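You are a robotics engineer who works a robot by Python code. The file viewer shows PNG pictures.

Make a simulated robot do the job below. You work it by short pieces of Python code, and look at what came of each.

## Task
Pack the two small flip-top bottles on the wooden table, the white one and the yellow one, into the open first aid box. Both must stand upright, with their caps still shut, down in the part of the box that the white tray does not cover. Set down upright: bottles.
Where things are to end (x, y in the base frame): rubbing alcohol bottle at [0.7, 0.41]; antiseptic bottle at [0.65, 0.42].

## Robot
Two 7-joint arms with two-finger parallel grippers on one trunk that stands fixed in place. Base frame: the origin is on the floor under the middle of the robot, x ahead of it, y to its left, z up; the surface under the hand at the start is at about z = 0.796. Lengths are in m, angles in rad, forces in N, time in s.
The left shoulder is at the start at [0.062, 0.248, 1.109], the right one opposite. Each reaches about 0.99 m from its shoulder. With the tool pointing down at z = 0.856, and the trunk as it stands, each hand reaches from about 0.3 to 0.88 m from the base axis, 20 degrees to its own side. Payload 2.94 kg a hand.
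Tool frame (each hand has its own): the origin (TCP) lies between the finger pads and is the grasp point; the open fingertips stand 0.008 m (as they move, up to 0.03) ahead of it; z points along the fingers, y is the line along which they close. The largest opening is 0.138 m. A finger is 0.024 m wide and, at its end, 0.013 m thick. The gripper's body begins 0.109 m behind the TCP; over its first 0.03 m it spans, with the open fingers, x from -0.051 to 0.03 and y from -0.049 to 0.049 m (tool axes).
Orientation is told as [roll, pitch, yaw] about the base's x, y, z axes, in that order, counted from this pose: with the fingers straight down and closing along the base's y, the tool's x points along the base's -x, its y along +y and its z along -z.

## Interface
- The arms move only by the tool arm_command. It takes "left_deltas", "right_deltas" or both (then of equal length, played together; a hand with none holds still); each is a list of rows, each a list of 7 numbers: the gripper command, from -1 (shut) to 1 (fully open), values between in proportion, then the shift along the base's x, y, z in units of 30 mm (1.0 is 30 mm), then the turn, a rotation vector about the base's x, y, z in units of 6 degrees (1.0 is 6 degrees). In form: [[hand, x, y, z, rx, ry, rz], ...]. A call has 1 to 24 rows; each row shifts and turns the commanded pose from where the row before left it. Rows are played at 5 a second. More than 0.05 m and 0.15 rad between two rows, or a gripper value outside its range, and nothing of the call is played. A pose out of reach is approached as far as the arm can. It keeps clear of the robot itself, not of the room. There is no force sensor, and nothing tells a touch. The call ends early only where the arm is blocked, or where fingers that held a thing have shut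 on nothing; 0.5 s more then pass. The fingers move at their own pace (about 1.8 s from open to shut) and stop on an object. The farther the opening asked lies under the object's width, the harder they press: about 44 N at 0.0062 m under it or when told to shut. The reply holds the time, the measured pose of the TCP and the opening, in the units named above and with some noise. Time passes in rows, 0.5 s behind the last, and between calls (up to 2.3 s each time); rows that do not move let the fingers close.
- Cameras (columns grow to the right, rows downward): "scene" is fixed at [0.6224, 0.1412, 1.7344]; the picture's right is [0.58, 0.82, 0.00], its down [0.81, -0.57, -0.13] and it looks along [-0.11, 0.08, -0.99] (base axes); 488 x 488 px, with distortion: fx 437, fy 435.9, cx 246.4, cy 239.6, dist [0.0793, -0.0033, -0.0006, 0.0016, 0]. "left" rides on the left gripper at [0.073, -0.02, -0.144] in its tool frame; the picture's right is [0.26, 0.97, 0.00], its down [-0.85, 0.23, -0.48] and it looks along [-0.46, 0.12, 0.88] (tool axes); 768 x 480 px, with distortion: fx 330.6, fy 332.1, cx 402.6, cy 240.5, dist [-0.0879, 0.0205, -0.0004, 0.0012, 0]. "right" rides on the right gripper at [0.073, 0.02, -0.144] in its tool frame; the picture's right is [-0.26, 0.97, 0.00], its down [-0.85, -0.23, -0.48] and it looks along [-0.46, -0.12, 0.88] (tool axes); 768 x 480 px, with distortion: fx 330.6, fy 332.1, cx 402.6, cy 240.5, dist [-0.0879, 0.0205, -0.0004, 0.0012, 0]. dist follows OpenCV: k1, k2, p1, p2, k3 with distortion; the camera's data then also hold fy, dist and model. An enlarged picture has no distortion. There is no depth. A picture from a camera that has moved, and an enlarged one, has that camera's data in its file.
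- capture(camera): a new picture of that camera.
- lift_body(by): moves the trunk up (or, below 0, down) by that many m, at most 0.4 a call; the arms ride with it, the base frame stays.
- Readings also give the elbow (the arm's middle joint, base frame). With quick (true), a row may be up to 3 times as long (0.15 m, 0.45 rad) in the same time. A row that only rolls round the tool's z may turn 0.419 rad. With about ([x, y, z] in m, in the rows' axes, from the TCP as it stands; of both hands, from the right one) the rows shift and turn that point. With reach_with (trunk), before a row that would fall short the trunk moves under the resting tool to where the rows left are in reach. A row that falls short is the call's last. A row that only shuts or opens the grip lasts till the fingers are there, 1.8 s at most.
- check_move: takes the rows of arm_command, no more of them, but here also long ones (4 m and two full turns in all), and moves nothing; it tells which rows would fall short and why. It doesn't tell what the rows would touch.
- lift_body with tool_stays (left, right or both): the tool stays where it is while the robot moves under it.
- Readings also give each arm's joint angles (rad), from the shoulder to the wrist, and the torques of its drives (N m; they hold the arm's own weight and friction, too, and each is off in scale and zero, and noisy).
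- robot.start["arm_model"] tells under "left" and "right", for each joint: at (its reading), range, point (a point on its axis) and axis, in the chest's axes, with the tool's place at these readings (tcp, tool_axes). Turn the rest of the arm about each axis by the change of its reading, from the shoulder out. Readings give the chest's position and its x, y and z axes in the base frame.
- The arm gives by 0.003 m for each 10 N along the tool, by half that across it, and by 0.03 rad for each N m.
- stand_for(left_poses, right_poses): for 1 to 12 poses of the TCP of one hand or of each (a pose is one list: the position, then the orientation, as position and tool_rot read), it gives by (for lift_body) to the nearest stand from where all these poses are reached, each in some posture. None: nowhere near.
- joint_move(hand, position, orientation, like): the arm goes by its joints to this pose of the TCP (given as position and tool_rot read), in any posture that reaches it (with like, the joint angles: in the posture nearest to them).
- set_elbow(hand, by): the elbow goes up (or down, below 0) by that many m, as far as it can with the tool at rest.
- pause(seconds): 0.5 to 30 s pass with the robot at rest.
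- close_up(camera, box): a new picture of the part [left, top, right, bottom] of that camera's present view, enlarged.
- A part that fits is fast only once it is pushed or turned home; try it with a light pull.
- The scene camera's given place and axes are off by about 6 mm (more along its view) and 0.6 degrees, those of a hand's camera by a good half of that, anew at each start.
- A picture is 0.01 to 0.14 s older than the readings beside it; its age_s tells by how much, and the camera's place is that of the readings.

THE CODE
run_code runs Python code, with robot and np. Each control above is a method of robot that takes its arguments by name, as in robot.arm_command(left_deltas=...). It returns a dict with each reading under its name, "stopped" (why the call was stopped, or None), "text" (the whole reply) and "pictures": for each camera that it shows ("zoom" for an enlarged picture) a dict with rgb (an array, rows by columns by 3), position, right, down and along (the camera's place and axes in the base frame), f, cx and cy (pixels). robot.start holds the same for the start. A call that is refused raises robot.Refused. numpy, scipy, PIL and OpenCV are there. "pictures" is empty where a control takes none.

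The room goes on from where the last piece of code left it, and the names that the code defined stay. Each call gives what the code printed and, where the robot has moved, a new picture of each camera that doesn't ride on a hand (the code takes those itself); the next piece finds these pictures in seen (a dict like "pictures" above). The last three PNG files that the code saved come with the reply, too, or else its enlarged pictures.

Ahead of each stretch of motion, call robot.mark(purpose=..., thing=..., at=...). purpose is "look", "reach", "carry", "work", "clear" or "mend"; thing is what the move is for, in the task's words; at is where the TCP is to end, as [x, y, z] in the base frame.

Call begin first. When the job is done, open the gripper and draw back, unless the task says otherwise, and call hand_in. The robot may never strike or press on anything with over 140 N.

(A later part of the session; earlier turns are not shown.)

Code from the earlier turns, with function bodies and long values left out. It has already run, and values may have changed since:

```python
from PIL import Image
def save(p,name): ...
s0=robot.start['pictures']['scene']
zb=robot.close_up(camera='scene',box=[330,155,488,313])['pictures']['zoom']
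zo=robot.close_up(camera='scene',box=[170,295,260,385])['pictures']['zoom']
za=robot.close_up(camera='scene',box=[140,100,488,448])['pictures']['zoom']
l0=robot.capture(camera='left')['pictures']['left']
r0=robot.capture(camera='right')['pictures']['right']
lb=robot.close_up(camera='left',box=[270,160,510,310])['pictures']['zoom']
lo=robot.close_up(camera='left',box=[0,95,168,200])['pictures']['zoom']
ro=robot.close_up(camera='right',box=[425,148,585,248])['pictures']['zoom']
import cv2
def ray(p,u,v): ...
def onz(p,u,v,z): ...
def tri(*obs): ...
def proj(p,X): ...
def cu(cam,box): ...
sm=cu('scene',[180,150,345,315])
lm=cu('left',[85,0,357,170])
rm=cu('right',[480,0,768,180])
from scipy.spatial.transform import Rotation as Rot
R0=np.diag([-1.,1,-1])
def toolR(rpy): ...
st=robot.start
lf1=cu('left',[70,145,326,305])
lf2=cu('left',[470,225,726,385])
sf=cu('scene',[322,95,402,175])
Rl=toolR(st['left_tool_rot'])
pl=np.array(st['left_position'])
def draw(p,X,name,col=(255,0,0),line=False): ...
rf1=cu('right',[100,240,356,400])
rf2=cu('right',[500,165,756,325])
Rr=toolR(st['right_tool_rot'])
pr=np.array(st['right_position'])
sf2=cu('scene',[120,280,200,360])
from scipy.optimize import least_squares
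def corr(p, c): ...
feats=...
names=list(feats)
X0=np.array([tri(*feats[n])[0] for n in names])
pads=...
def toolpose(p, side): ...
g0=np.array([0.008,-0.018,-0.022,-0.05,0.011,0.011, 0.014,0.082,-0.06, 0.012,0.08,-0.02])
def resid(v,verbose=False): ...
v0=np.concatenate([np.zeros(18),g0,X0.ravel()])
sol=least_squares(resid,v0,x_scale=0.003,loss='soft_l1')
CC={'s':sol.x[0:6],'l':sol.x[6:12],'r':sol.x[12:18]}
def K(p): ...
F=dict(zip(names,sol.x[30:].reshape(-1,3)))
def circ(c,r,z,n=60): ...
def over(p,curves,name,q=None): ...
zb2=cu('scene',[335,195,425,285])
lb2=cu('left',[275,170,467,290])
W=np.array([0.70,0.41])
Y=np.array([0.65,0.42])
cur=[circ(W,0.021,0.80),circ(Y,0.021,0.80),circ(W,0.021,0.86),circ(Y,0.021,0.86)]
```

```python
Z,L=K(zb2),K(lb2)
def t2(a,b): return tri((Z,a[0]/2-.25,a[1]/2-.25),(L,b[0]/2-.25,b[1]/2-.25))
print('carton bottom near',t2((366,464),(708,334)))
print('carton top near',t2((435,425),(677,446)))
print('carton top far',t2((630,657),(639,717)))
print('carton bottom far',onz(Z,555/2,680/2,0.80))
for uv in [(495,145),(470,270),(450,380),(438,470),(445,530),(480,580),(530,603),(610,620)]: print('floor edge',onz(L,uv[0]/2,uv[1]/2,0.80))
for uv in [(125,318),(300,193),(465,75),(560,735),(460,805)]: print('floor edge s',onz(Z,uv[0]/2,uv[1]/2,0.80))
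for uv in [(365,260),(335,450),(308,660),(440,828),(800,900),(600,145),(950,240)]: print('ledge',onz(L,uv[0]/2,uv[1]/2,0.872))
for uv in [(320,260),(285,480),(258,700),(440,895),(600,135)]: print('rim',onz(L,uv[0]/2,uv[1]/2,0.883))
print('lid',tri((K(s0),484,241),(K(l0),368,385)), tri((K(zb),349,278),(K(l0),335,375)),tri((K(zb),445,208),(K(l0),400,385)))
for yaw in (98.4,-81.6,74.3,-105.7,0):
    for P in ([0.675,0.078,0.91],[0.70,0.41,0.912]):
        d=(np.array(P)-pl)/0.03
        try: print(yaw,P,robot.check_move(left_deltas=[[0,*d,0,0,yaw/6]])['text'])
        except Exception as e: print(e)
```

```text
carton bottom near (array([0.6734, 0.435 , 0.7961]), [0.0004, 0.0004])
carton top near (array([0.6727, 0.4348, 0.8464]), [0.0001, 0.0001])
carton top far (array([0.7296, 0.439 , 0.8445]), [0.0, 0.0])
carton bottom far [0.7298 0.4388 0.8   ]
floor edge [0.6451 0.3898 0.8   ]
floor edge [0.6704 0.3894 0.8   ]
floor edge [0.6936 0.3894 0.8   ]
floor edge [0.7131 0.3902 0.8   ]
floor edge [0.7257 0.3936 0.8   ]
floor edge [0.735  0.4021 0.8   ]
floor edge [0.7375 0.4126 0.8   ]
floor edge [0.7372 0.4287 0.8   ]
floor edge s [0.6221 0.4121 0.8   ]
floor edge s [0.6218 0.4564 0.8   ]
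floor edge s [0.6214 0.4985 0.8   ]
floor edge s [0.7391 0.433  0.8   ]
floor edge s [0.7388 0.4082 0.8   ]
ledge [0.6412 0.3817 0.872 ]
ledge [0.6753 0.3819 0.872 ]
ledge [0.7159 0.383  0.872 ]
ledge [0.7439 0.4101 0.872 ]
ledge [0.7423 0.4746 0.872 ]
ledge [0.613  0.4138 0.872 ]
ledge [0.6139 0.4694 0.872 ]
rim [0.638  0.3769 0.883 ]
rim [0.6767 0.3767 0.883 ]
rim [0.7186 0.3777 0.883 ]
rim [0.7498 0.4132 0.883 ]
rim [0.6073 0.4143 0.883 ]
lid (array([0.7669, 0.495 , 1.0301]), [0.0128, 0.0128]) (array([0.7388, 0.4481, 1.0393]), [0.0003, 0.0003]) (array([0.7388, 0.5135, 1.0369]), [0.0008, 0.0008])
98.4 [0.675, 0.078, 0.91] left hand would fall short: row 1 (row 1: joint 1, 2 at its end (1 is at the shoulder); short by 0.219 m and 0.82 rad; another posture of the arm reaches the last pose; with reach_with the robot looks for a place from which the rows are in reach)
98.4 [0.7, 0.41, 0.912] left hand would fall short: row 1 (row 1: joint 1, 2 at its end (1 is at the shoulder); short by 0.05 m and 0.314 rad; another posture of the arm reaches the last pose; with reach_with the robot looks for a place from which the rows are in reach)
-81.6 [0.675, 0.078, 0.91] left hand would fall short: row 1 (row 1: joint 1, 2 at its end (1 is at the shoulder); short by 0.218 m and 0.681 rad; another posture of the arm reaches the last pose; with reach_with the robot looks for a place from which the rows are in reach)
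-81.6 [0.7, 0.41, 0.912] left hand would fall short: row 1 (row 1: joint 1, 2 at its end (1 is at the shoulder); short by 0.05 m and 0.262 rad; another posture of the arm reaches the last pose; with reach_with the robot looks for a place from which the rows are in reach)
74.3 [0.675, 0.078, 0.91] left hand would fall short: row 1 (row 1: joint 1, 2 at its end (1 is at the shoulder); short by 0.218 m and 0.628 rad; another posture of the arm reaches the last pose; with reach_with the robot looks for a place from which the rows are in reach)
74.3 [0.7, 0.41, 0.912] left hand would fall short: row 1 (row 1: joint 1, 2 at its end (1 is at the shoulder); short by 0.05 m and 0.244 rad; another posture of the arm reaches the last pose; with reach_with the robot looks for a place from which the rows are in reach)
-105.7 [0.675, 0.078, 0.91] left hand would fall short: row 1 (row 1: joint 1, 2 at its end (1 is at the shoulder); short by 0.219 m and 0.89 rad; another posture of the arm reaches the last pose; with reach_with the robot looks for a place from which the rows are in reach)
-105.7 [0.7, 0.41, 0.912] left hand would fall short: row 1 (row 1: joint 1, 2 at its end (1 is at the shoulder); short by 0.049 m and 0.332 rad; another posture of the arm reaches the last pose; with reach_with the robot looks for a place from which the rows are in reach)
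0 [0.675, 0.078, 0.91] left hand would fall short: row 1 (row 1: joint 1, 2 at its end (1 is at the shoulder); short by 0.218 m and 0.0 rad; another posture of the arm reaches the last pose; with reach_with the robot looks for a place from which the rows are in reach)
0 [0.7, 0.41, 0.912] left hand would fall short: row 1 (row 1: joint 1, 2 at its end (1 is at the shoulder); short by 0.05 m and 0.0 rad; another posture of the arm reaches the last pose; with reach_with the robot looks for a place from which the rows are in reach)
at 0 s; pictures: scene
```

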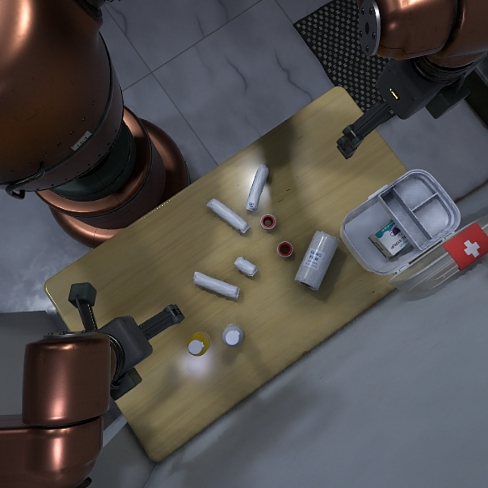

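```python
AM=st['arm_model']
def fk(q,side='left',rd=st,allp=False):
    m=AM[side]; R=np.eye(3); t=np.zeros(3); P=[]
    for i in range(7):
        a=np.array(m['axis'][i]); a/=np.linalg.norm(a); p=np.array(m['point'][i])
        P.append(R@p+t)
        Ri=Rot.from_rotvec(a*(q[i]-m['at'][i])).as_matrix()
        t=R@(p-Ri@p)+t; R=R@Ri
    C=np.array(rd['chest axes']).T; c=np.array(rd['chest position'])
    pos=C@(R@np.array(m['tcp'])+t)+c; Rt=C@R@np.array(m['tool_axes']).T
    if allp: return pos,Rt,np.array(P)@C.T+c
    return pos,Rt
print(fk(st['left_joint angles'],allp=True))
def ik(p,R,q0,side='left',w=0.02,rd=st):
    rg=np.array(AM[side]['range'])
    def f(q):
        a,b=fk(q,side,rd); return np.concatenate([(a-p)*10,Rot.from_matrix(b@R.T).as_rotvec()*3,w*(q-q0)])
    s=least_squares(f,np.clip(q0,rg[:,0]+.06,rg[:,1]-.06),bounds=(rg[:,0]+.05,rg[:,1]-.05))
    return s.x,np.linalg.norm(s.fun[:6])
def RY(yaw,lean=20): return toolR([0,-np.radians(lean),np.radians(yaw)])
print(RY(0))
for q0 in ([1.5,0.6,-0.9,1.3,1.9,-1.5,0.5],[1.5,0.6,-0.9,1.3,-1.2,1.5,-2.0]):
    q=np.array(q0)
    for P,yaw in (([0.66,0.13,1.04],-75),([0.673,0.085,0.91],-75),([0.673,0.085,1.02],-75),([0.693,0.413,1.02],0),([0.693,0.413,0.912],0),([0.65,0.02,0.91],-98),([0.643,0.42,0.912],0)):
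        q,e=ik(np.array(P),RY(yaw),q); print(P,yaw,q.round(2),round(e,4),fk(q,allp=True)[2][3])
```

```text
(array([0.5329, 0.4631, 1.1151]), array([[-0.9999, -0.0005,  0.0006],
       [-0.0005,  1.    ,  0.0002],
       [-0.0006,  0.0003, -0.9999]]), array([[0.0686, 0.1752, 1.1069],
       [0.0612, 0.2487, 1.1093],
       [0.088 , 0.3324, 1.1792],
       [0.1802, 0.5166, 1.3444],
       [0.291 , 0.4957, 1.3667],
       [0.5328, 0.4631, 1.372 ],
       [0.5328, 0.4631, 1.317 ]]))
[[-0.9397  0.      0.342 ]
 [ 0.      1.      0.    ]
 [-0.342   0.     -0.9397]]
[0.66, 0.13, 1.04] -75 [ 1.51  0.99 -0.8   1.73  1.75 -1.63 -0.2 ] 0.0001 [0.4037 0.4526 1.1484]
[0.673, 0.085, 0.91] -75 [ 1.36  0.87 -0.92  1.75  1.55 -1.45 -0.19] 0.0001 [0.4151 0.4318 1.0813]
[0.673, 0.085, 1.02] -75 [ 1.52  0.89 -0.85  1.68  1.69 -1.6  -0.17] 0.0001 [0.424  0.42   1.1388]
[0.693, 0.413, 1.02] 0 [ 1.32  1.39 -0.82  1.77  1.49 -1.55  0.69] 0.0002 [0.2932 0.5588 1.16  ]
[0.693, 0.413, 0.912] 0 [ 1.14  1.37 -0.88  1.83  1.36 -1.36  0.74] 0.0001 [0.283  0.5677 1.1208]
[0.65, 0.02, 0.91] -98 [ 1.41  0.72 -0.92  1.65  1.63 -1.53 -0.53] 0.0004 [0.4401 0.3789 1.0766]
[0.643, 0.42, 0.912] 0 [ 1.01  1.49 -0.77  2.    1.38 -1.34  0.79] 0.0004 [0.2398 0.5896 1.1294]
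[0.66, 0.13, 1.04] -75 [ 1.68  1.08 -1.1   1.81 -1.57  1.39 -2.95] 1.5267 [0.3889 0.4608 1.2034]
[0.673, 0.085, 0.91] -75 [ 2.04  0.97 -1.94  1.81 -1.57  0.69 -2.95] 1.2501 [0.398  0.4014 1.2806]
[0.673, 0.085, 1.02] -75 [ 1.78  1.02 -1.27  1.76 -1.57  1.25 -2.95] 1.4259 [0.4024 0.4343 1.2205]
[0.693, 0.413, 1.02] 0 [ 1.66  1.45 -1.32  1.38 -1.45  1.36 -2.83] 0.0001 [0.2884 0.5493 1.2198]
[0.693, 0.413, 0.912] 0 [ 1.5   1.43 -1.37  1.44 -1.5   1.15 -2.78] 0.0001 [0.2905 0.5564 1.1861]
[0.65, 0.02, 0.91] -98 [ 2.38  0.48 -2.52  1.46 -2.81 -0.73 -1.65] 0.6284 [0.395  0.2094 1.3557]
[0.643, 0.42, 0.912] 0 [ 2.24  1.47 -2.43  1.62 -1.19  0.79 -2.82] 0.0008 [0.2595 0.5344 1.2964]
at 0 s; pictures: none, as the robot has not moved
```

```python
S=K(s0)
for uv in [(155,462),(45,288),(341,86),(390,293),(270,378)]: print(onz(S,*uv,0.796))
a=cu('scene',[0,260,228,488]); save(a,'a.png')
b=cu('right',[0,0,480,300]); save(b,'b.png')
qs=np.array(st['left_joint angles'])
for P,qq in (([0.66,0.15,1.06],[1.3,1.0,-0.6,1.7,1.8,-1.6,-0.2]),([0.668,0.11,0.98],[1.3,1.0,-0.6,1.7,1.8,-1.6,-0.2])):
    qe,e=ik(np.array(P),RY(-75),np.array(qq)); print(qe,e)
    for s in np.linspace(0,1,11):
        p,R,PP=fk(qs+(qe-qs)*s,allp=True); print(round(s,1),p,R[:,2].round(2),PP[3].round(2))
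```

```text
[ 0.7902 -0.1915  0.796 ]
[ 0.3673 -0.1926  0.796 ]
[0.3598 0.5927 0.796 ]
[0.7948 0.4011 0.796 ]
[0.7924 0.0899 0.796 ]
[ 1.465   0.9681 -0.6716  1.7075  1.7274 -1.7396 -0.2195] 4.392559367638803e-05
0.0 [0.5329 0.4631 1.1151] [ 0.  0. -1.] [0.18 0.52 1.34]
0.1 [0.5164 0.5138 1.1249] [ 0.08 -0.05 -1.  ] [0.14 0.55 1.32]
0.2 [0.5056 0.5482 1.1156] [ 0.14 -0.11 -0.98] [0.12 0.58 1.28]
0.3 [0.5062 0.5629 1.0928] [ 0.18 -0.19 -0.97] [0.12 0.6  1.24]
0.4 [0.5204 0.5559 1.0641] [ 0.2  -0.27 -0.94] [0.13 0.61 1.19]
0.5 [0.5464 0.5268 1.0372] [ 0.2  -0.34 -0.92] [0.16 0.61 1.15]
0.6 [0.5795 0.4769 1.0187] [ 0.17 -0.4  -0.9 ] [0.2  0.6  1.12]
0.7 [0.6133 0.4092 1.0123] [ 0.14 -0.44 -0.89] [0.25 0.58 1.1 ]
0.8 [0.6411 0.3284 1.0186] [ 0.1  -0.44 -0.89] [0.31 0.55 1.1 ]
0.9 [0.6576 0.2401 1.0358] [ 0.08 -0.4  -0.91] [0.36 0.51 1.11]
1.0 [0.66 0.15 1.06] [ 0.09 -0.33 -0.94] [0.4  0.45 1.14]
[ 1.3754  0.8888 -0.7504  1.7484  1.6036 -1.6236 -0.1926] 4.3027917900954755e-05
0.0 [0.5329 0.4631 1.1151] [ 0.  0. -1.] [0.18 0.52 1.34]
0.1 [0.5171 0.5192 1.1169] [ 0.08 -0.04 -1.  ] [0.14 0.55 1.32]
0.2 [0.5072 0.557  1.0985] [ 0.13 -0.1  -0.99] [0.12 0.58 1.28]
0.3 [0.5092 0.5725 1.0659] [ 0.17 -0.18 -0.97] [0.12 0.6  1.23]
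0.4 [0.5252 0.5636 1.0271] [ 0.19 -0.25 -0.95] [0.13 0.61 1.18]
0.5 [0.5534 0.5299 0.9906] [ 0.18 -0.33 -0.93] [0.16 0.61 1.13]
0.6 [0.5888 0.473  0.9634] [ 0.16 -0.39 -0.91] [0.2 0.6 1.1]
0.7 [0.6242 0.3968 0.9494] [ 0.13 -0.42 -0.9 ] [0.26 0.58 1.07]
0.8 [0.6525 0.3065 0.9494] [ 0.1  -0.42 -0.9 ] [0.31 0.54 1.06]
0.9 [0.6681 0.2087 0.9611] [ 0.08 -0.39 -0.92] [0.37 0.49 1.07]
1.0 [0.668 0.11  0.98 ] [ 0.09 -0.33 -0.94] [0.41 0.44 1.09]
at 0 s; pictures: a.png, b.png
```

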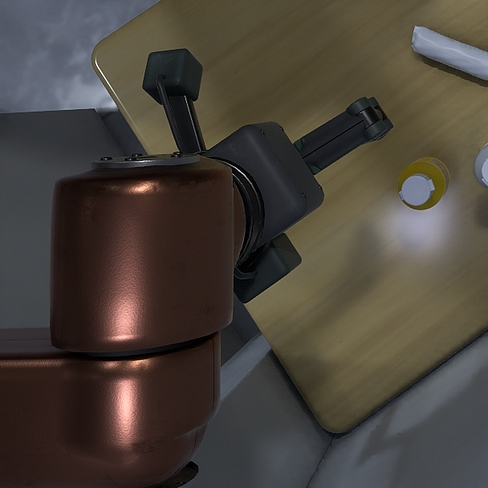

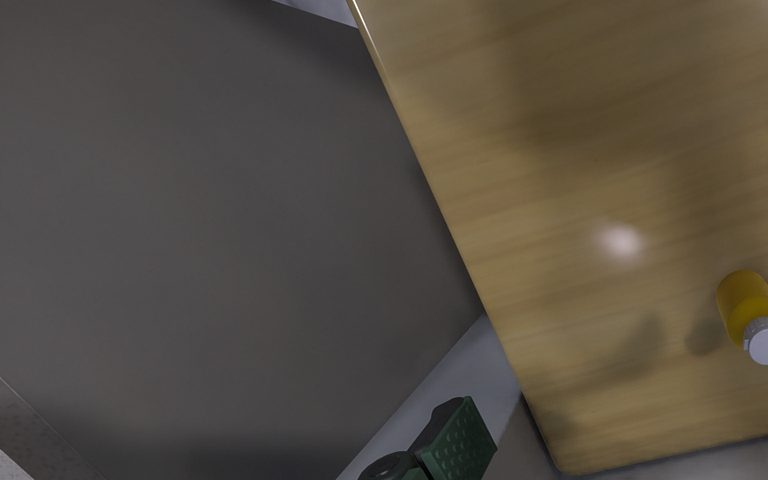

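```python
a['cam']='s'; b['cam']='r'; A,B=K(a),K(b)
for uv in [(272,0),(358,28)]: print('floorline r',onz(B,*uv,0))
for uv in [(97,111),(125,150)]: print('floorline s',onz(A,*uv,0))
def vline(o1,o2):
    (p1,d1),(p2,d2)=ray(*o1),ray(*o2)
    t=np.linalg.solve(np.stack([d1[:2],-d2[:2]],1),(p2-p1)[:2]); return p1+t[0]*d1,p2+t[1]*d2
print('B',vline((B,483,315),(A,260,333)),vline((B,340,478),(A,222,368)))
print('A',vline((B,522,392),(A,272,347)),vline((K(r0),235,415),(A,205,440)))
print('corner',vline((K(r0),310,440),(A,305,485)))
print(fk(st['right_joint angles'],'right',allp=True))
for P in ([0.45,-0.16,1.06],[0.47,-0.14,1.06]):
    q,e=ik(np.array(P),toolR([0,0,0]),np.array(st['right_joint angles']),'right'); print(q,e,fk(q,'right',allp=True)[2])
    print(robot.check_move(right_deltas=[[1,*((np.array(P)-pr)/0.03),0,0,0]])['text'])
```

```text
floorline r [ 0.1016 -0.6876  0.    ]
floorline r [ 0.185  -0.5484  0.    ]
floorline s [ 0.2272 -0.5142  0.    ]
floorline s [ 0.3146 -0.5092  0.    ]
B (array([ 0.6999, -0.3637,  0.4296]), array([ 0.6999, -0.3637,  0.3298])) (array([ 0.6975, -0.3508,  0.8561]), array([ 0.6975, -0.3508,  0.5325]))
A (array([ 0.6955, -0.205 ,  0.7755]), array([ 0.6955, -0.205 ,  0.7684])) (array([ 0.7114, -0.2204,  1.0219]), array([ 0.7114, -0.2204,  0.9518]))
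corner (array([ 0.7947, -0.1973,  0.9964]), array([ 0.7947, -0.1973,  0.8948]))
(array([ 0.5861, -0.042 ,  1.0412]), array([[-1.    ,  0.0007, -0.0012],
       [ 0.0007,  1.    , -0.0003],
       [ 0.0012, -0.0002, -1.    ]]), array([[ 0.0686, -0.1747,  1.1069],
       [ 0.0928, -0.24  ,  1.1318],
       [ 0.1909, -0.2817,  1.1671],
       [ 0.4318, -0.3496,  1.251 ],
       [ 0.5159, -0.2741,  1.2725],
       [ 0.5864, -0.0419,  1.2982],
       [ 0.5863, -0.042 ,  1.2432]]))
[ 1.8943  1.242  -1.2637  1.9419 -1.1509  1.6833 -1.9947] 0.0001487158335842439 [[ 0.0686 -0.1747  1.1069]
 [ 0.0929 -0.2402  1.1312]
 [ 0.1614 -0.3207  1.1691]
 [ 0.3426 -0.4867  1.2654]
 [ 0.4137 -0.3998  1.2907]
 [ 0.45   -0.16    1.317 ]
 [ 0.45   -0.16    1.262 ]]
every row is in reach
[ 1.9015  1.1681 -1.2741  1.8662 -1.1695  1.6861 -1.9975] 0.00013092454125533857 [[ 0.0686 -0.1747  1.1069]
 [ 0.0929 -0.2401  1.1314]
 [ 0.1674 -0.315   1.1693]
 [ 0.3615 -0.4663  1.265 ]
 [ 0.433  -0.3797  1.29  ]
 [ 0.47   -0.14    1.317 ]
 [ 0.47   -0.1401  1.262 ]]
every row is in reach
at 0 s; pictures: scene
```

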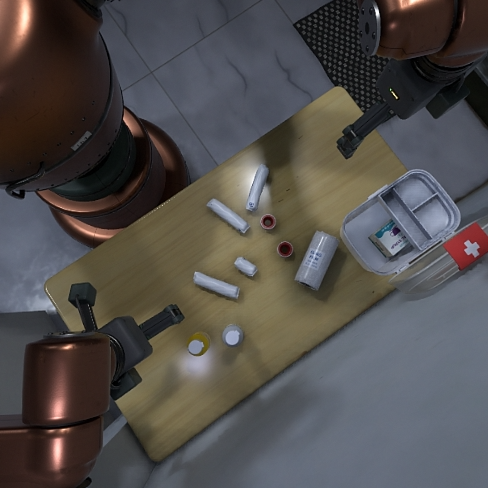

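```python
c=cu('right',[0,230,400,480]); c['cam']='r'; save(c,'a.png')
for uv in [(0,237),(132,378),(0,268),(117,402)]:
    o,d=ray(K(r0),*uv); print(o+d*(-0.355-o[1])/d[1])
P=[0.44,-0.10,1.02]
q,e=ik(np.array(P),toolR([0,0,0]),np.array(st['right_joint angles']),'right'); print(q,e,fk(q,'right',allp=True)[2])
```

```text
[ 0.5348 -0.355   0.9768]
[ 0.6971 -0.355   0.9746]
[ 0.5544 -0.355   0.991 ]
[ 0.7011 -0.355   0.9988]
[ 1.8846  1.0804 -1.2972  1.9667 -1.2038  1.5981 -1.8371] 0.00015705396794676974 [[ 0.0686 -0.1747  1.1069]
 [ 0.093  -0.2402  1.131 ]
 [ 0.1746 -0.3084  1.167 ]
 [ 0.3838 -0.4425  1.2562]
 [ 0.4414 -0.3439  1.2707]
 [ 0.44   -0.1     1.277 ]
 [ 0.44   -0.1001  1.222 ]]
at 0 s; pictures: a.png
```

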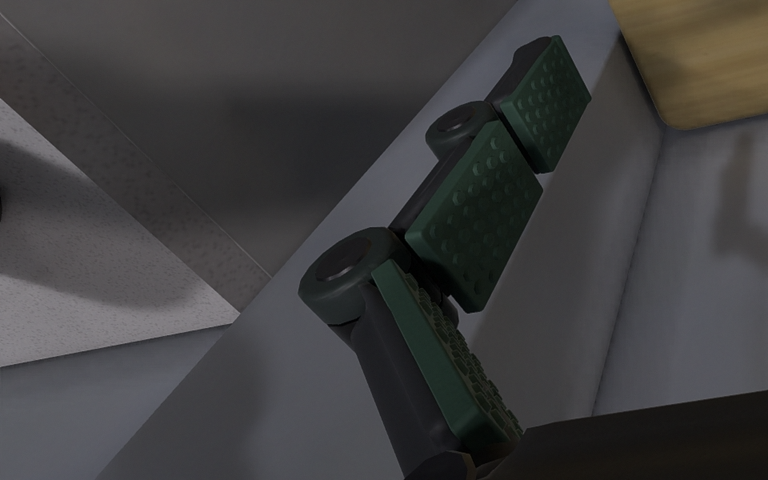

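```python
def G(w): return float(np.clip(2*w/0.138-1,-1,1))
def rpy(R): return Rot.from_matrix(R@R0.T).as_euler('xyz').tolist()
Rw=RY(-76); capW=F['wcap'].copy()
gW=np.array([capW[0],capW[1],0.890])-0.023*Rw[:,2]
tr=np.array([0.43,-0.05,1.03])
robot.mark(purpose='clear',thing='right hand, out of the way of the bottles',at=tr.tolist())
n=7; s=(1-np.cos(np.linspace(0,np.pi,n+1)))/2
rr=[[1,*((tr-pr)*d/0.03),0,0,0] for d in np.diff(s)]
ll=[[G(0.06),0,0,0,0,0,0]]*n
r=robot.arm_command(left_deltas=ll,right_deltas=rr); print(r['text'])
pre=gW-0.09*Rw[:,2]
qe,e=ik(pre,Rw,np.array([1.4,0.9,-0.8,1.75,1.6,-1.6,-0.2]),rd=r); print(pre,qe,e)
robot.mark(purpose='reach',thing='rubbing alcohol bottle (white)',at=gW.tolist())
r=robot.joint_move(hand='left',position=pre.tolist(),orientation=rpy(Rw),like=qe.tolist()); print(r['text'])
def cap(cam):
    p=robot.capture(camera=cam)['pictures'][cam]; p['cam']=cam[0]; return p
l1=cap('left'); r1=cap('right'); save(l1,'a.png'); save(r1,'b.png')
```

```text
t: 2.0
left_position: [0.5339, 0.4632, 1.1142]
left_tool_rot: [-0.001, 0.001, 0.0]
left_gripper_width: 0.0594
left_joint angles: [-0.36, 2.314, 0.71, 1.627, 2.25, -1.597, 0.403]
left_joint torques: [13.36, 9.31, 8.21, -7.47, -1.2, -0.1, -0.31]
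left_elbow: [0.1808, 0.5158, 1.3437]
right_position: [0.4281, -0.0514, 1.0299]
right_tool_rot: [0.001, 0.001, 0.001]
right_gripper_width: 0.1383
right_joint angles: [1.93, 0.949, -1.279, 1.925, -1.187, 1.606, -1.731]
right_joint torques: [20.86, 7.08, 9.42, -2.52, 1.39, -0.06, -0.24]
right_elbow: [0.4103, -0.3971, 1.2631]
left joints allow a turn about the tool's z of: [3.491, -2.793]
right joints allow a turn about the tool's z of: [5.411, -1.396]
trunk travel left (down, up): [-0.28, 0.454]
chest position: [0.0507, -0.0008, 1.1084]
chest axes: [[0.9903, 0.0, -0.1388], [0.0, 1.0, -0.0002], [0.1388, 0.0001, 0.9903]]
[0.6659 0.1156 0.9962] [ 1.4139  0.9238 -0.7651  1.7466  1.6564 -1.6235 -0.2119] 1.2113808266447228e-05
t: 6.6
left_position: [0.6665, 0.1152, 0.9965]
left_tool_rot: [-0.004, -0.351, -1.323]
left_gripper_width: 0.0594
left_joint angles: [1.403, 0.909, -0.749, 1.742, 1.646, -1.639, -0.208]
left_joint torques: [23.68, 8.36, 10.67, -0.34, -0.97, 0.58, -0.3]
left_elbow: [0.4123, 0.4385, 1.1053]
right_position: [0.4277, -0.0515, 1.0302]
right_tool_rot: [0.001, 0.003, 0.001]
right_gripper_width: 0.1383
right_joint angles: [1.93, 0.949, -1.279, 1.925, -1.187, 1.606, -1.733]
right_joint torques: [21.14, 7.81, 9.79, -2.72, 1.24, -0.23, -0.25]
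right_elbow: [0.4074, -0.3969, 1.264]
trunk travel left (down, up): [-0.28, 0.454]
chest position: [0.0504, -0.0008, 1.1089]
chest axes: [[0.9904, 0.0, -0.1382], [0.0, 1.0, -0.0002], [0.1382, 0.0001, 0.9904]]
at 7 s; pictures: scene, a.png, b.png
```

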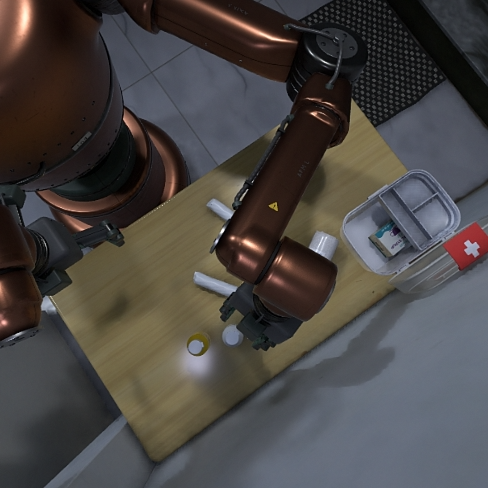

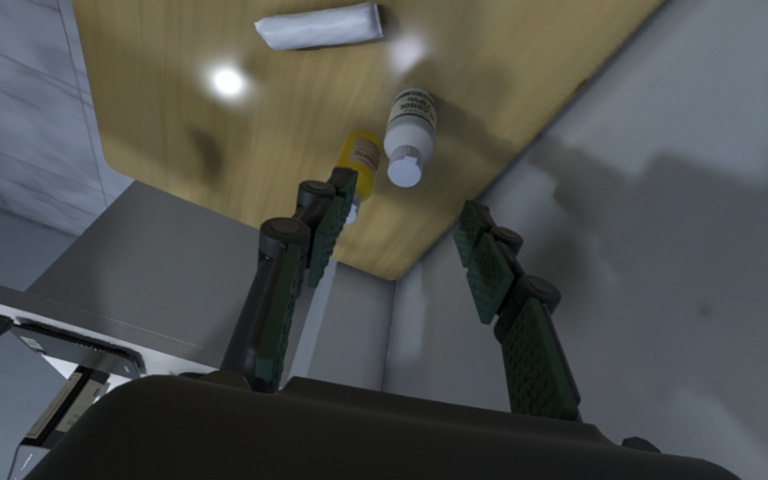

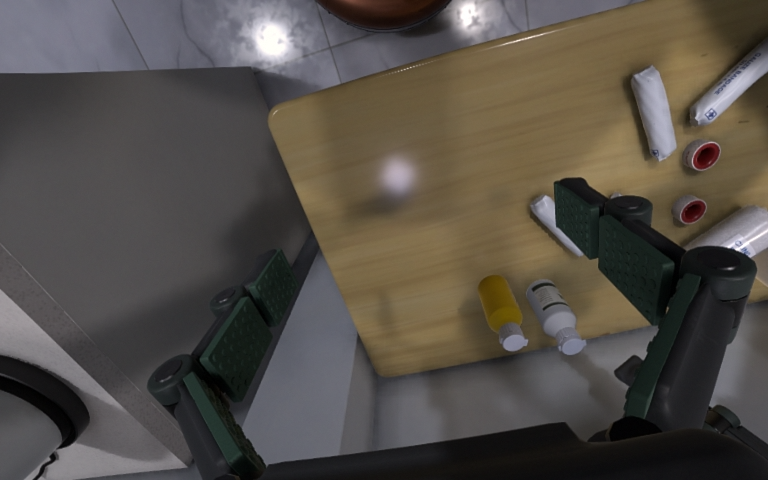

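```python
def cz(cam,box):
    p=cu(cam,box); p['cam']=cam[0]; return p
rd1=r
l1z=cz('left',[265,80,553,260]); r1z=cz('right',[450,265,610,365])
cur=[]
for c,rb in ((F['ycap'],0.021),(F['wcap'],0.021)):
    cur+=[circ(c,0.0125,c[2]),circ(c,0.0002,c[2]),circ(c,0.013,c[2]-0.018),circ(c,rb,0.86),circ(c,rb,0.798)]
over(l1z,cur,'a.png');over(r1z,cur,'b.png')
Image.open('a.png').resize((1536,960),Image.LANCZOS).save('a.png')
print(proj(K(l1z),F['wcap']),proj(K(r1z),np.array([F['ycap'],F['wcap']])))
```

```text
[[378.0974 245.0315]] [[302.781  370.9372]
 [585.0297 398.9986]]
at 7 s; pictures: b.png, a.png
```

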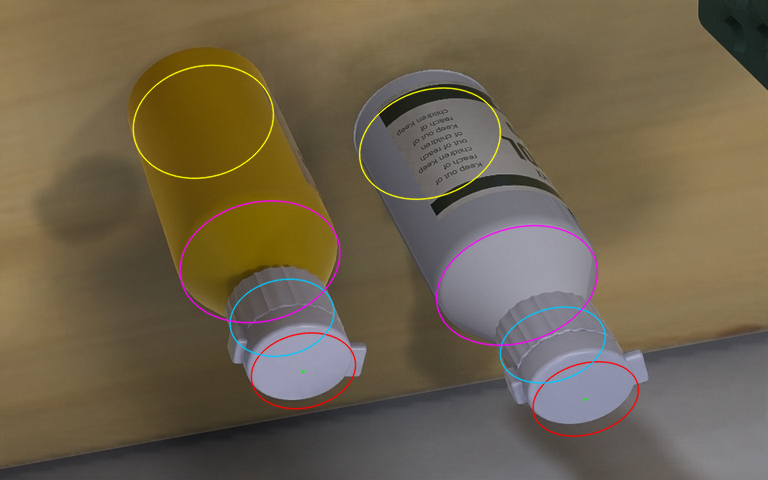

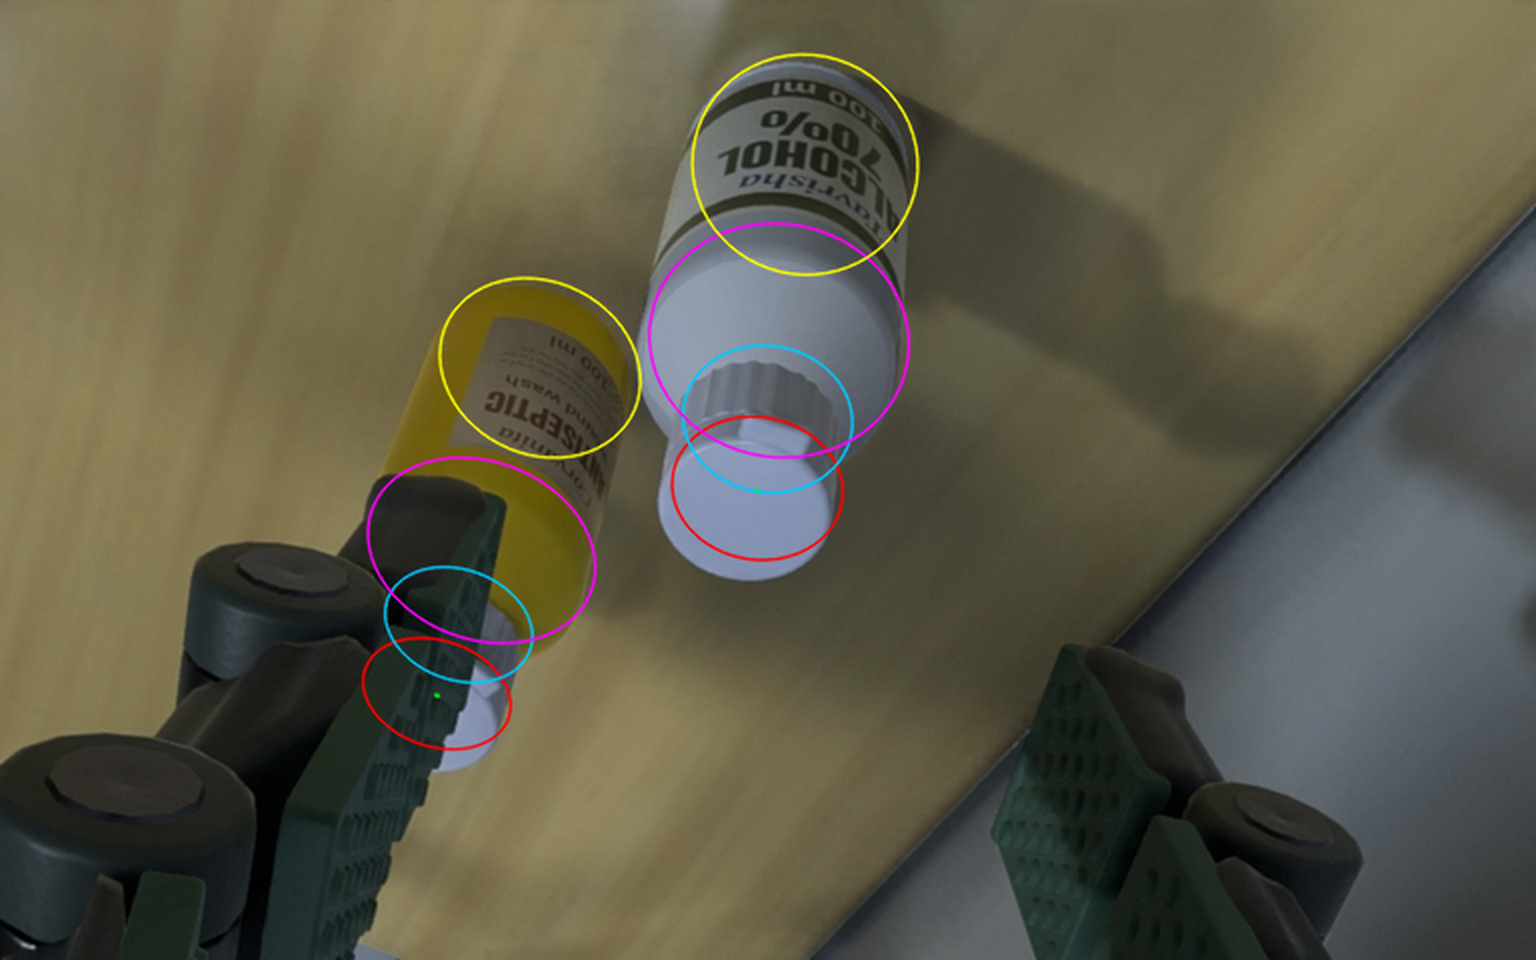

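```python
feats['wcap']+=[(l1z,373,255),(r1z,579,389)]
feats['ycap']+=[(r1z,299,363)]
feats['wtab']=[(zo,368,204),(lo,352,368),(l1z,388,212),(r1z,643,367)]
l1b=cz('left',[225,0,465,150]); r1b=cz('right',[560,30,768,160]); s1b=cz('scene',[205,270,305,370])
save(l1b,'a.png');save(r1b,'b.png');save(s1b,'c.png')
```

```text
at 7 s; pictures: a.png, b.png, c.png
```

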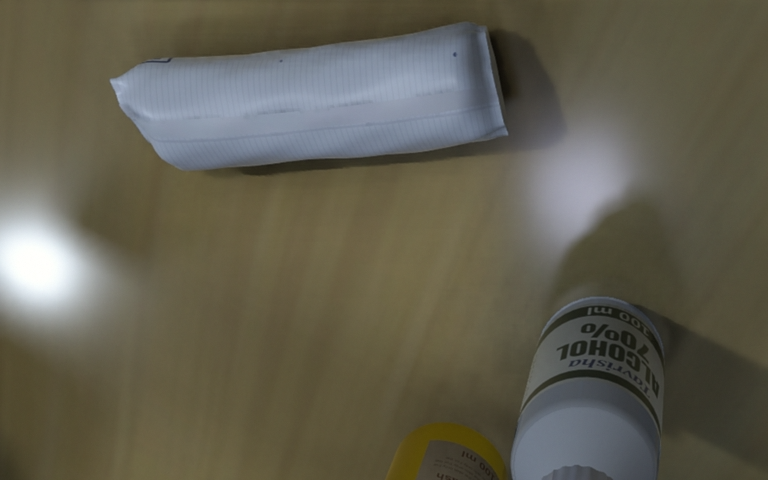

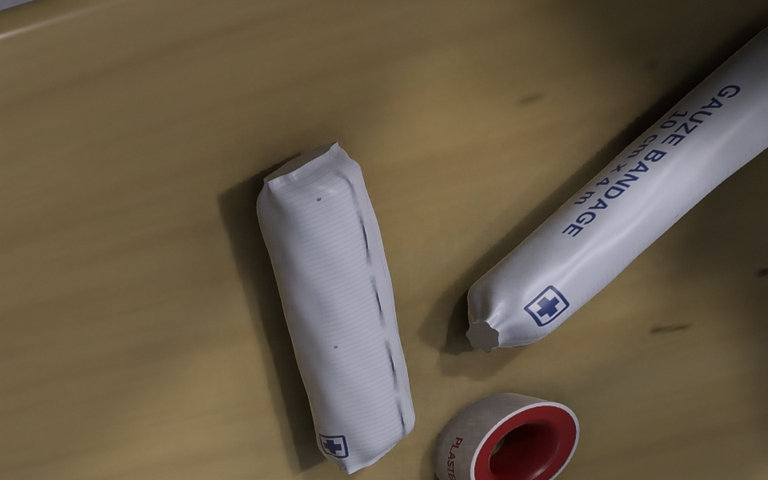

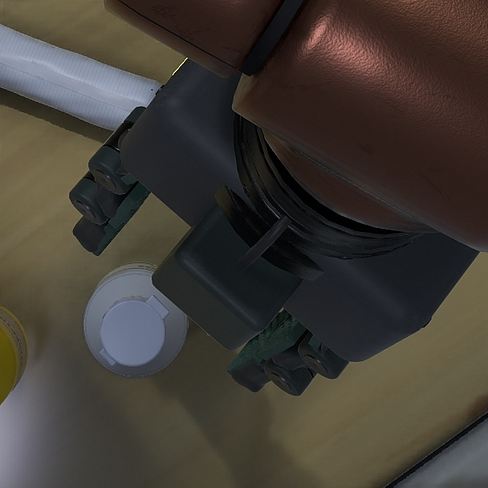

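```python
feats['dot1']=[(lm,219.5,324),(rm,240,317),(l1b,455,54.5),(s1b,152,91)]
feats['dot2']=[(lm,158.5,219),(l1b,281,60.5)]
feats['cross1']+=[(r1b,547,306)]; feats['m2']+=[(r1b,671,329)]
feats['cross3']=[(sm,177,239),(r1b,333,446)]
feats['wcap']+=[(s1b,131.5,334)]
for p in (l0,lb,lo,lm,lb2): p['st']='l0'
for p in (r0,ro,rm): p['st']='r0'
for p in (l1,l1z,l1b): p['st']='l1'
for p in (r1,r1z,r1b): p['st']='r1'
# finger points at the 59 mm opening (left camera): knuckle caps, tips
Rl1=toolR(rd1['left_tool_rot']); pl1=np.array(rd1['left_position'])
def fit(verbose=True):
    global CC,F,ST,g
    names=list(feats); sts=sorted({p['st'] for n in names for p,_,_ in feats[n] if 'st' in p})
    X0=np.array([tri(*[(K(p),u,v) for p,u,v in feats[n]])[0] for n in names]); ns=len(sts)*6
    def res(v,vb=False):
        C={'s':v[0:6],'l':v[6:12],'r':v[12:18]}; g=v[18:32]; T=dict(zip(sts,v[32:32+ns].reshape(-1,6))); X=v[32+ns:].reshape(-1,3)
        r=[C['s'][:3]/np.array([.006,.006,.01]),C['s'][3:]/0.01]
        for k in 'lr': r+= [C[k][:3]/0.004,C[k][3:]/0.006]
        for t in T.values(): r+=[t[:3]/0.0005,t[3:]/0.0015]
        r.append([(g[0]-0.0075)/0.001,(g[12]-0.018)/0.005,g[13]/0.001])
        for n,x in zip(names,X):
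            E=[]
            for p,u,w in feats[n]:
                e=proj(corr(p,C[p['cam']]+T.get(p.get('st'),0)),x)[0]-(u,w); r.append(e/(3. if 'tab' in n else 1.2)); E.append(e.round(1).tolist())
            if vb: print(n,x,E)
            if n in('m1','m2'): r.append([(x[2]-0.796)/0.003])
        for p,s,pts,k1,k2 in pads.values():
            R,t=(Rl,pl) if p['cam']=='l' else (Rr,pr)
            P=[[sx*g[4+(i>1)],s*(0.069+g[13]),g[i]] for i in range(4) for sx in (1,-1)]+[[g[6],s*g[7],g[8]],[g[9],s*g[10],g[11]]]
            uv=proj(corr(p,C[p['cam']]),np.array(P)@R.T+t)
            r+=[(a-b)/5. for a,b in zip(uv,pts+[k1,k2]) if b is not None]
        dy=(0.138-0.0594)/2
        P=np.array([[g[6],-(g[7]-dy),g[8]+g[12]],[g[9],-(g[10]-dy),g[11]+g[12]],[g[9],(g[10]-dy),g[11]+g[12]],[g[4],0.069+g[13]-dy,g[0]+g[12]],[-g[4],0.069+g[13]-dy,g[0]+g[12]]])
        e=proj(corr(l1z,C['l']),P@Rl1.T+pl1)-np.array([(63,389),(146,284),(641,411),(533,323),(496,417)]); r.append(e/4.)
        if vb: print('f59',e.round(1).tolist())
        for p,s,R,t,k in ((sf,-1,Rl,pl,(187,246)),(sf2,1,Rr,pr,(318,207))):
            e=proj(corr(p,C['s']),R@np.array([0,s*g[7],g[8]])+t)[0]-k; r.append(e/5.)
        return np.concatenate([np.ravel(a) for a in r])
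    v0=np.concatenate([CC['s'],CC['l'],CC['r'],sol.x[18:30],[0.018,0],np.zeros(ns),X0.ravel()])
    so=least_squares(res,v0,x_scale=0.003,loss='soft_l1'); v=so.x
    res(v,verbose); CC={'s':v[0:6],'l':v[6:12],'r':v[12:18]}; g=v[18:32]; ST=dict(zip(sts,v[32:32+ns].reshape(-1,6))); F=dict(zip(names,v[32+ns:].reshape(-1,3)))
    print(CC,g,ST,so.cost)
feats['c1']=[(zb2,182.75,231.75),(lb2,353.75,166.75)];feats['c2']=[(zb2,217.25,212.25),(lb2,338.25,222.75)];feats['c3']=[(zb2,314.75,328.25),(lb2,319.25,358.25)]
fit()
def K(p): return corr(p,CC[p['cam']]+ST.get(p.get('st'),0))
```

```text
ycap [0.6486 0.0122 0.902 ] [[1.6, 0.0], [-0.4, -0.7], [-0.7, 1.6], [0.1, -0.5]]
wcap [0.6744 0.0775 0.9028] [[-1.7, 1.1], [0.2, 0.6], [0.3, -1.1], [0.2, -1.0], [0.2, 0.4], [-0.2, -0.3]]
trn [0.6123 0.4771 0.8839] [[0.6, -0.0], [-0.2, -0.3]]
trf [0.7482 0.4782 0.8798] [[2.4, -0.2], [-0.6, -0.7]]
trT [0.6753 0.5121 0.8789] [[-0.3, 0.1], [0.1, 0.1]]
trd [0.6758 0.5777 0.8771] [[0.1, -0.0], [-0.0, -0.0]]
la1 [0.6034 0.4567 0.8825] [[-0.1, -0.0], [0.0, 0.0]]
la2 [0.6038 0.5041 0.8798] [[-0.3, 0.0], [0.1, 0.2]]
h1 [0.7553 0.4257 0.8855] [[-0.3, 0.0], [0.1, 0.2]]
h2 [0.7546 0.5352 0.8856] [[-0.8, 0.2], [0.4, 0.4]]
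m1 [0.4862 0.3557 0.797 ] [[-0.2, 0.2], [0.2, 0.0]]
m2 [0.4969 0.3281 0.7975] [[0.2, 0.1], [-0.2, 0.3], [-0.1, -0.4]]
tape1 [0.5207 0.2756 0.8131] [[-0.4, -0.2], [0.0, 0.3]]
tape2 [0.5905 0.2709 0.8141] [[0.2, -1.0], [-0.1, -0.4], [-0.0, 0.6]]
cross1 [0.4704 0.2658 0.8223] [[-0.3, -0.3], [0.3, -0.3], [-0.0, 0.4]]
cross2 [0.5581 0.1873 0.8147] [[0.8, 0.4], [-0.1, -0.5]]
lab1 [0.64   0.2783 0.838 ] [[0.1, 0.5], [0.1, -0.2]]
lab2 [0.6661 0.2931 0.8512] [[0.1, 1.6], [0.1, -0.5]]
lab3 [0.6203 0.3125 0.8385] [[-0.1, -0.3], [-0.0, 0.1]]
ytab [0.6523 0.0273 0.903 ] [[1.5, -0.3], [-0.5, -0.0], [-0.3, -0.2]]
wtab [0.6716 0.0927 0.9026] [[-1.6, -0.4], [0.3, -2.1], [2.0, -0.8], [-0.2, 2.0]]
dot1 [0.5997 0.1371 0.8193] [[-0.5, -0.0], [-0.2, -0.5], [0.8, 0.1], [-0.1, -0.6]]
dot2 [0.5593 0.1119 0.8154] [[1.4, 1.6], [-1.5, 0.5]]
cross3 [0.5024 0.2141 0.8127] [[0.1, -0.8], [-0.1, 0.2]]
c1 [0.6729 0.4342 0.7989] [[-0.7, -0.0], [0.4, 0.6]]
c2 [0.6724 0.4341 0.8488] [[0.1, 0.0], [-0.0, -0.1]]
c3 [0.7293 0.4382 0.847 ] [[0.6, -0.0], [-0.4, -0.4]]
f59 [[3.3, 2.1], [2.3, 1.5], [5.3, -0.9], [6.2, -2.2], [6.7, -1.5]]
{'s': array([ 0.0022,  0.0071, -0.0098,  0.0069,  0.0026, -0.0058]), 'l': array([-0.0016,  0.006 ,  0.0039,  0.0047, -0.0062,  0.0012]), 'r': array([-0.0075, -0.0051,  0.0032,  0.0037, -0.0011, -0.0028])} [ 0.0073 -0.0261 -0.0333 -0.0667  0.0117  0.0116  0.0123  0.0842 -0.0696
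  0.0121  0.0837 -0.0285  0.0212  0.0012] {'l0': array([-0.    ,  0.0001, -0.    , -0.0005, -0.0004, -0.0002]), 'l1': array([ 0.0001, -0.0002, -0.    ,  0.0003,  0.0003, -0.0004]), 'r0': array([-0.0003, -0.0003, -0.    ,  0.0008, -0.0006, -0.0003]), 'r1': array([ 0.0001,  0.0003,  0.    , -0.0016,  0.0002,  0.0004])} 34.32142078865148
at 7 s; pictures: none, as the robot has not moved
```

```python
from scipy.spatial.transform import Slerp
def pose(r): return np.array(r['left_position']),toolR(r['left_tool_rot'])
def torows(p0,R0_,Ps,Rs,Ws):
    rows=[];p,R=p0,R0_
    for P,Q,w in zip(Ps,Rs,Ws):
        rows.append([G(w),*((P-p)/0.03),*(np.degrees(Rot.from_matrix(Q@R.T).as_rotvec())/6)]); p,R=P,Q
    return [[float(x) for x in a] for a in rows]
def line(r,P,R,w,n):
    p0,Ra=pose(r); s=(1-np.cos(np.linspace(0,np.pi,n+1)))[1:]/2
    Rs=Slerp([0,1],Rot.from_matrix([Ra,R]))(s).as_matrix()
    return torows(p0,Ra,[p0+(P-p0)*a for a in s],Rs,[w]*n)
capW=F['wcap'].copy()
gW=np.array([capW[0],capW[1],0.8903])-0.023*Rw[:,2]
robot.mark(purpose='reach',thing='rubbing alcohol bottle (white)',at=gW.tolist())
r=robot.arm_command(left_deltas=line(r,gW,Rw,0.046,7)); print(gW,r['text'])
l2z=cz('left',[265,110,553,290]); r2z=cz('right',[480,265,672,385])
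cur=[circ(capW,0.0125,capW[2]),circ(capW,0.013,capW[2]-0.018)]
p,R=pose(r); cur.append(np.array([p,p+0.03*R[:,2]]))
over(l2z,cur,'a.png');over(r2z,cur,'b.png')
```

```text
[0.6725 0.0852 0.9119] t: 8.4
left_position: [0.6711, 0.0851, 0.912]
left_tool_rot: [0.004, -0.349, -1.327]
left_gripper_width: 0.0454
left_joint angles: [1.304, 0.833, -0.826, 1.758, 1.501, -1.527, -0.201]
left_joint torques: [24.14, 7.73, 10.55, 0.91, -1.01, 0.48, -0.33]
left_elbow: [0.4144, 0.4274, 1.0602]
right_position: [0.4279, -0.0516, 1.0301]
right_tool_rot: [0.001, 0.003, 0.001]
right_gripper_width: 0.1383
right_joint angles: [1.93, 0.949, -1.279, 1.925, -1.187, 1.606, -1.733]
right_joint torques: [21.38, 7.17, 9.3, -2.31, 1.3, -0.17, -0.17]
right_elbow: [0.4074, -0.3969, 1.264]
left joints allow a turn about the tool's z of: [2.793, -3.142]
trunk travel left (down, up): [-0.28, 0.454]
chest position: [0.0505, -0.0009, 1.1089]
chest axes: [[0.9904, 0.0, -0.1384], [0.0, 1.0, -0.0001], [0.1384, 0.0001, 0.9904]]
at 8 s; pictures: scene, a.png, b.png
```

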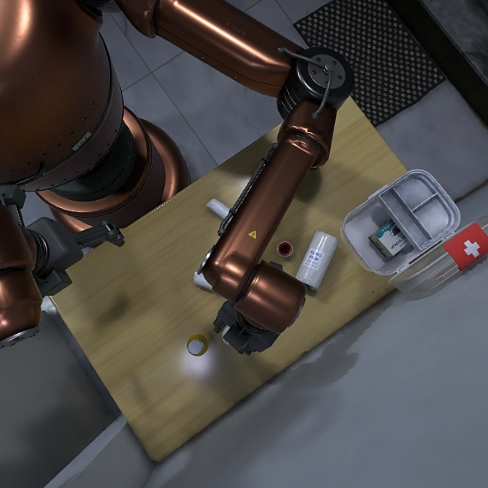

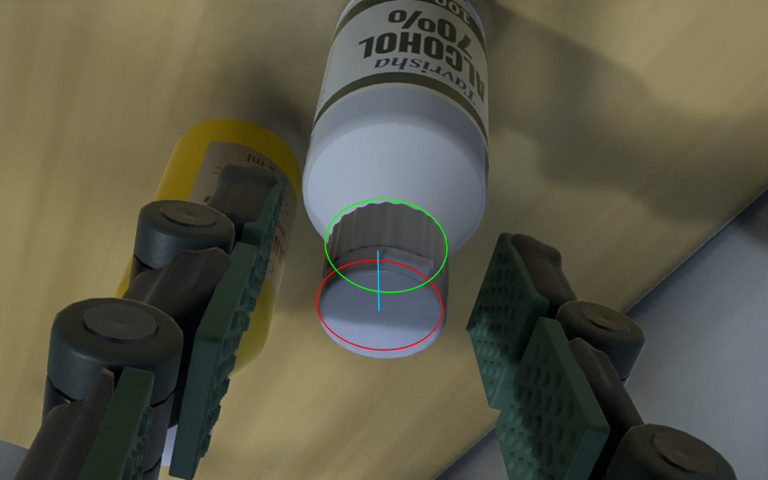

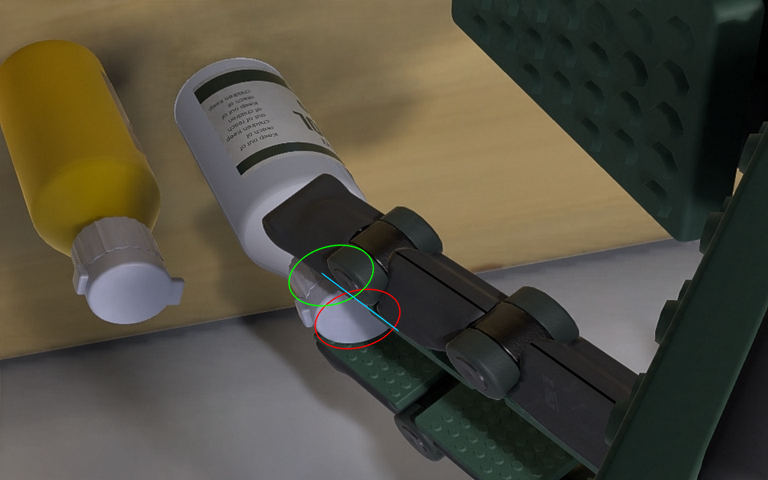

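```python
r=robot.arm_command(left_deltas=[[G(0.018),0.0012/0.03,0,0,0,0,0],[G(0.018),0,0,0,0,0,0]]); print(r['text'])
rgW=r
l3z=cz('left',[265,80,585,280]); r3z=cz('right',[480,265,672,385])
save(l3z,'a.png');save(r3z,'b.png')
```

```text
t: 9.0
left_position: [0.6734, 0.0844, 0.9118]
left_tool_rot: [0.004, -0.349, -1.327]
left_gripper_width: 0.0255
left_joint angles: [1.306, 0.831, -0.827, 1.752, 1.503, -1.529, -0.202]
left_joint torques: [23.56, 8.47, 11.13, 0.97, -0.97, 0.45, -0.33]
left_elbow: [0.4151, 0.4246, 1.0616]
right_position: [0.4279, -0.0517, 1.03]
right_tool_rot: [0.001, 0.003, 0.001]
right_gripper_width: 0.1383
right_joint angles: [1.929, 0.949, -1.279, 1.925, -1.187, 1.606, -1.733]
right_joint torques: [21.08, 7.47, 9.62, -2.49, 1.25, -0.11, -0.27]
right_elbow: [0.4074, -0.3969, 1.264]
left joints allow a turn about the tool's z of: [2.793, -3.142]
trunk travel left (down, up): [-0.28, 0.454]
chest position: [0.0505, -0.001, 1.1089]
chest axes: [[0.9904, 0.0, -0.1384], [0.0, 1.0, 0.0], [0.1384, 0.0, 0.9904]]
at 9 s; pictures: scene, a.png, b.png
```

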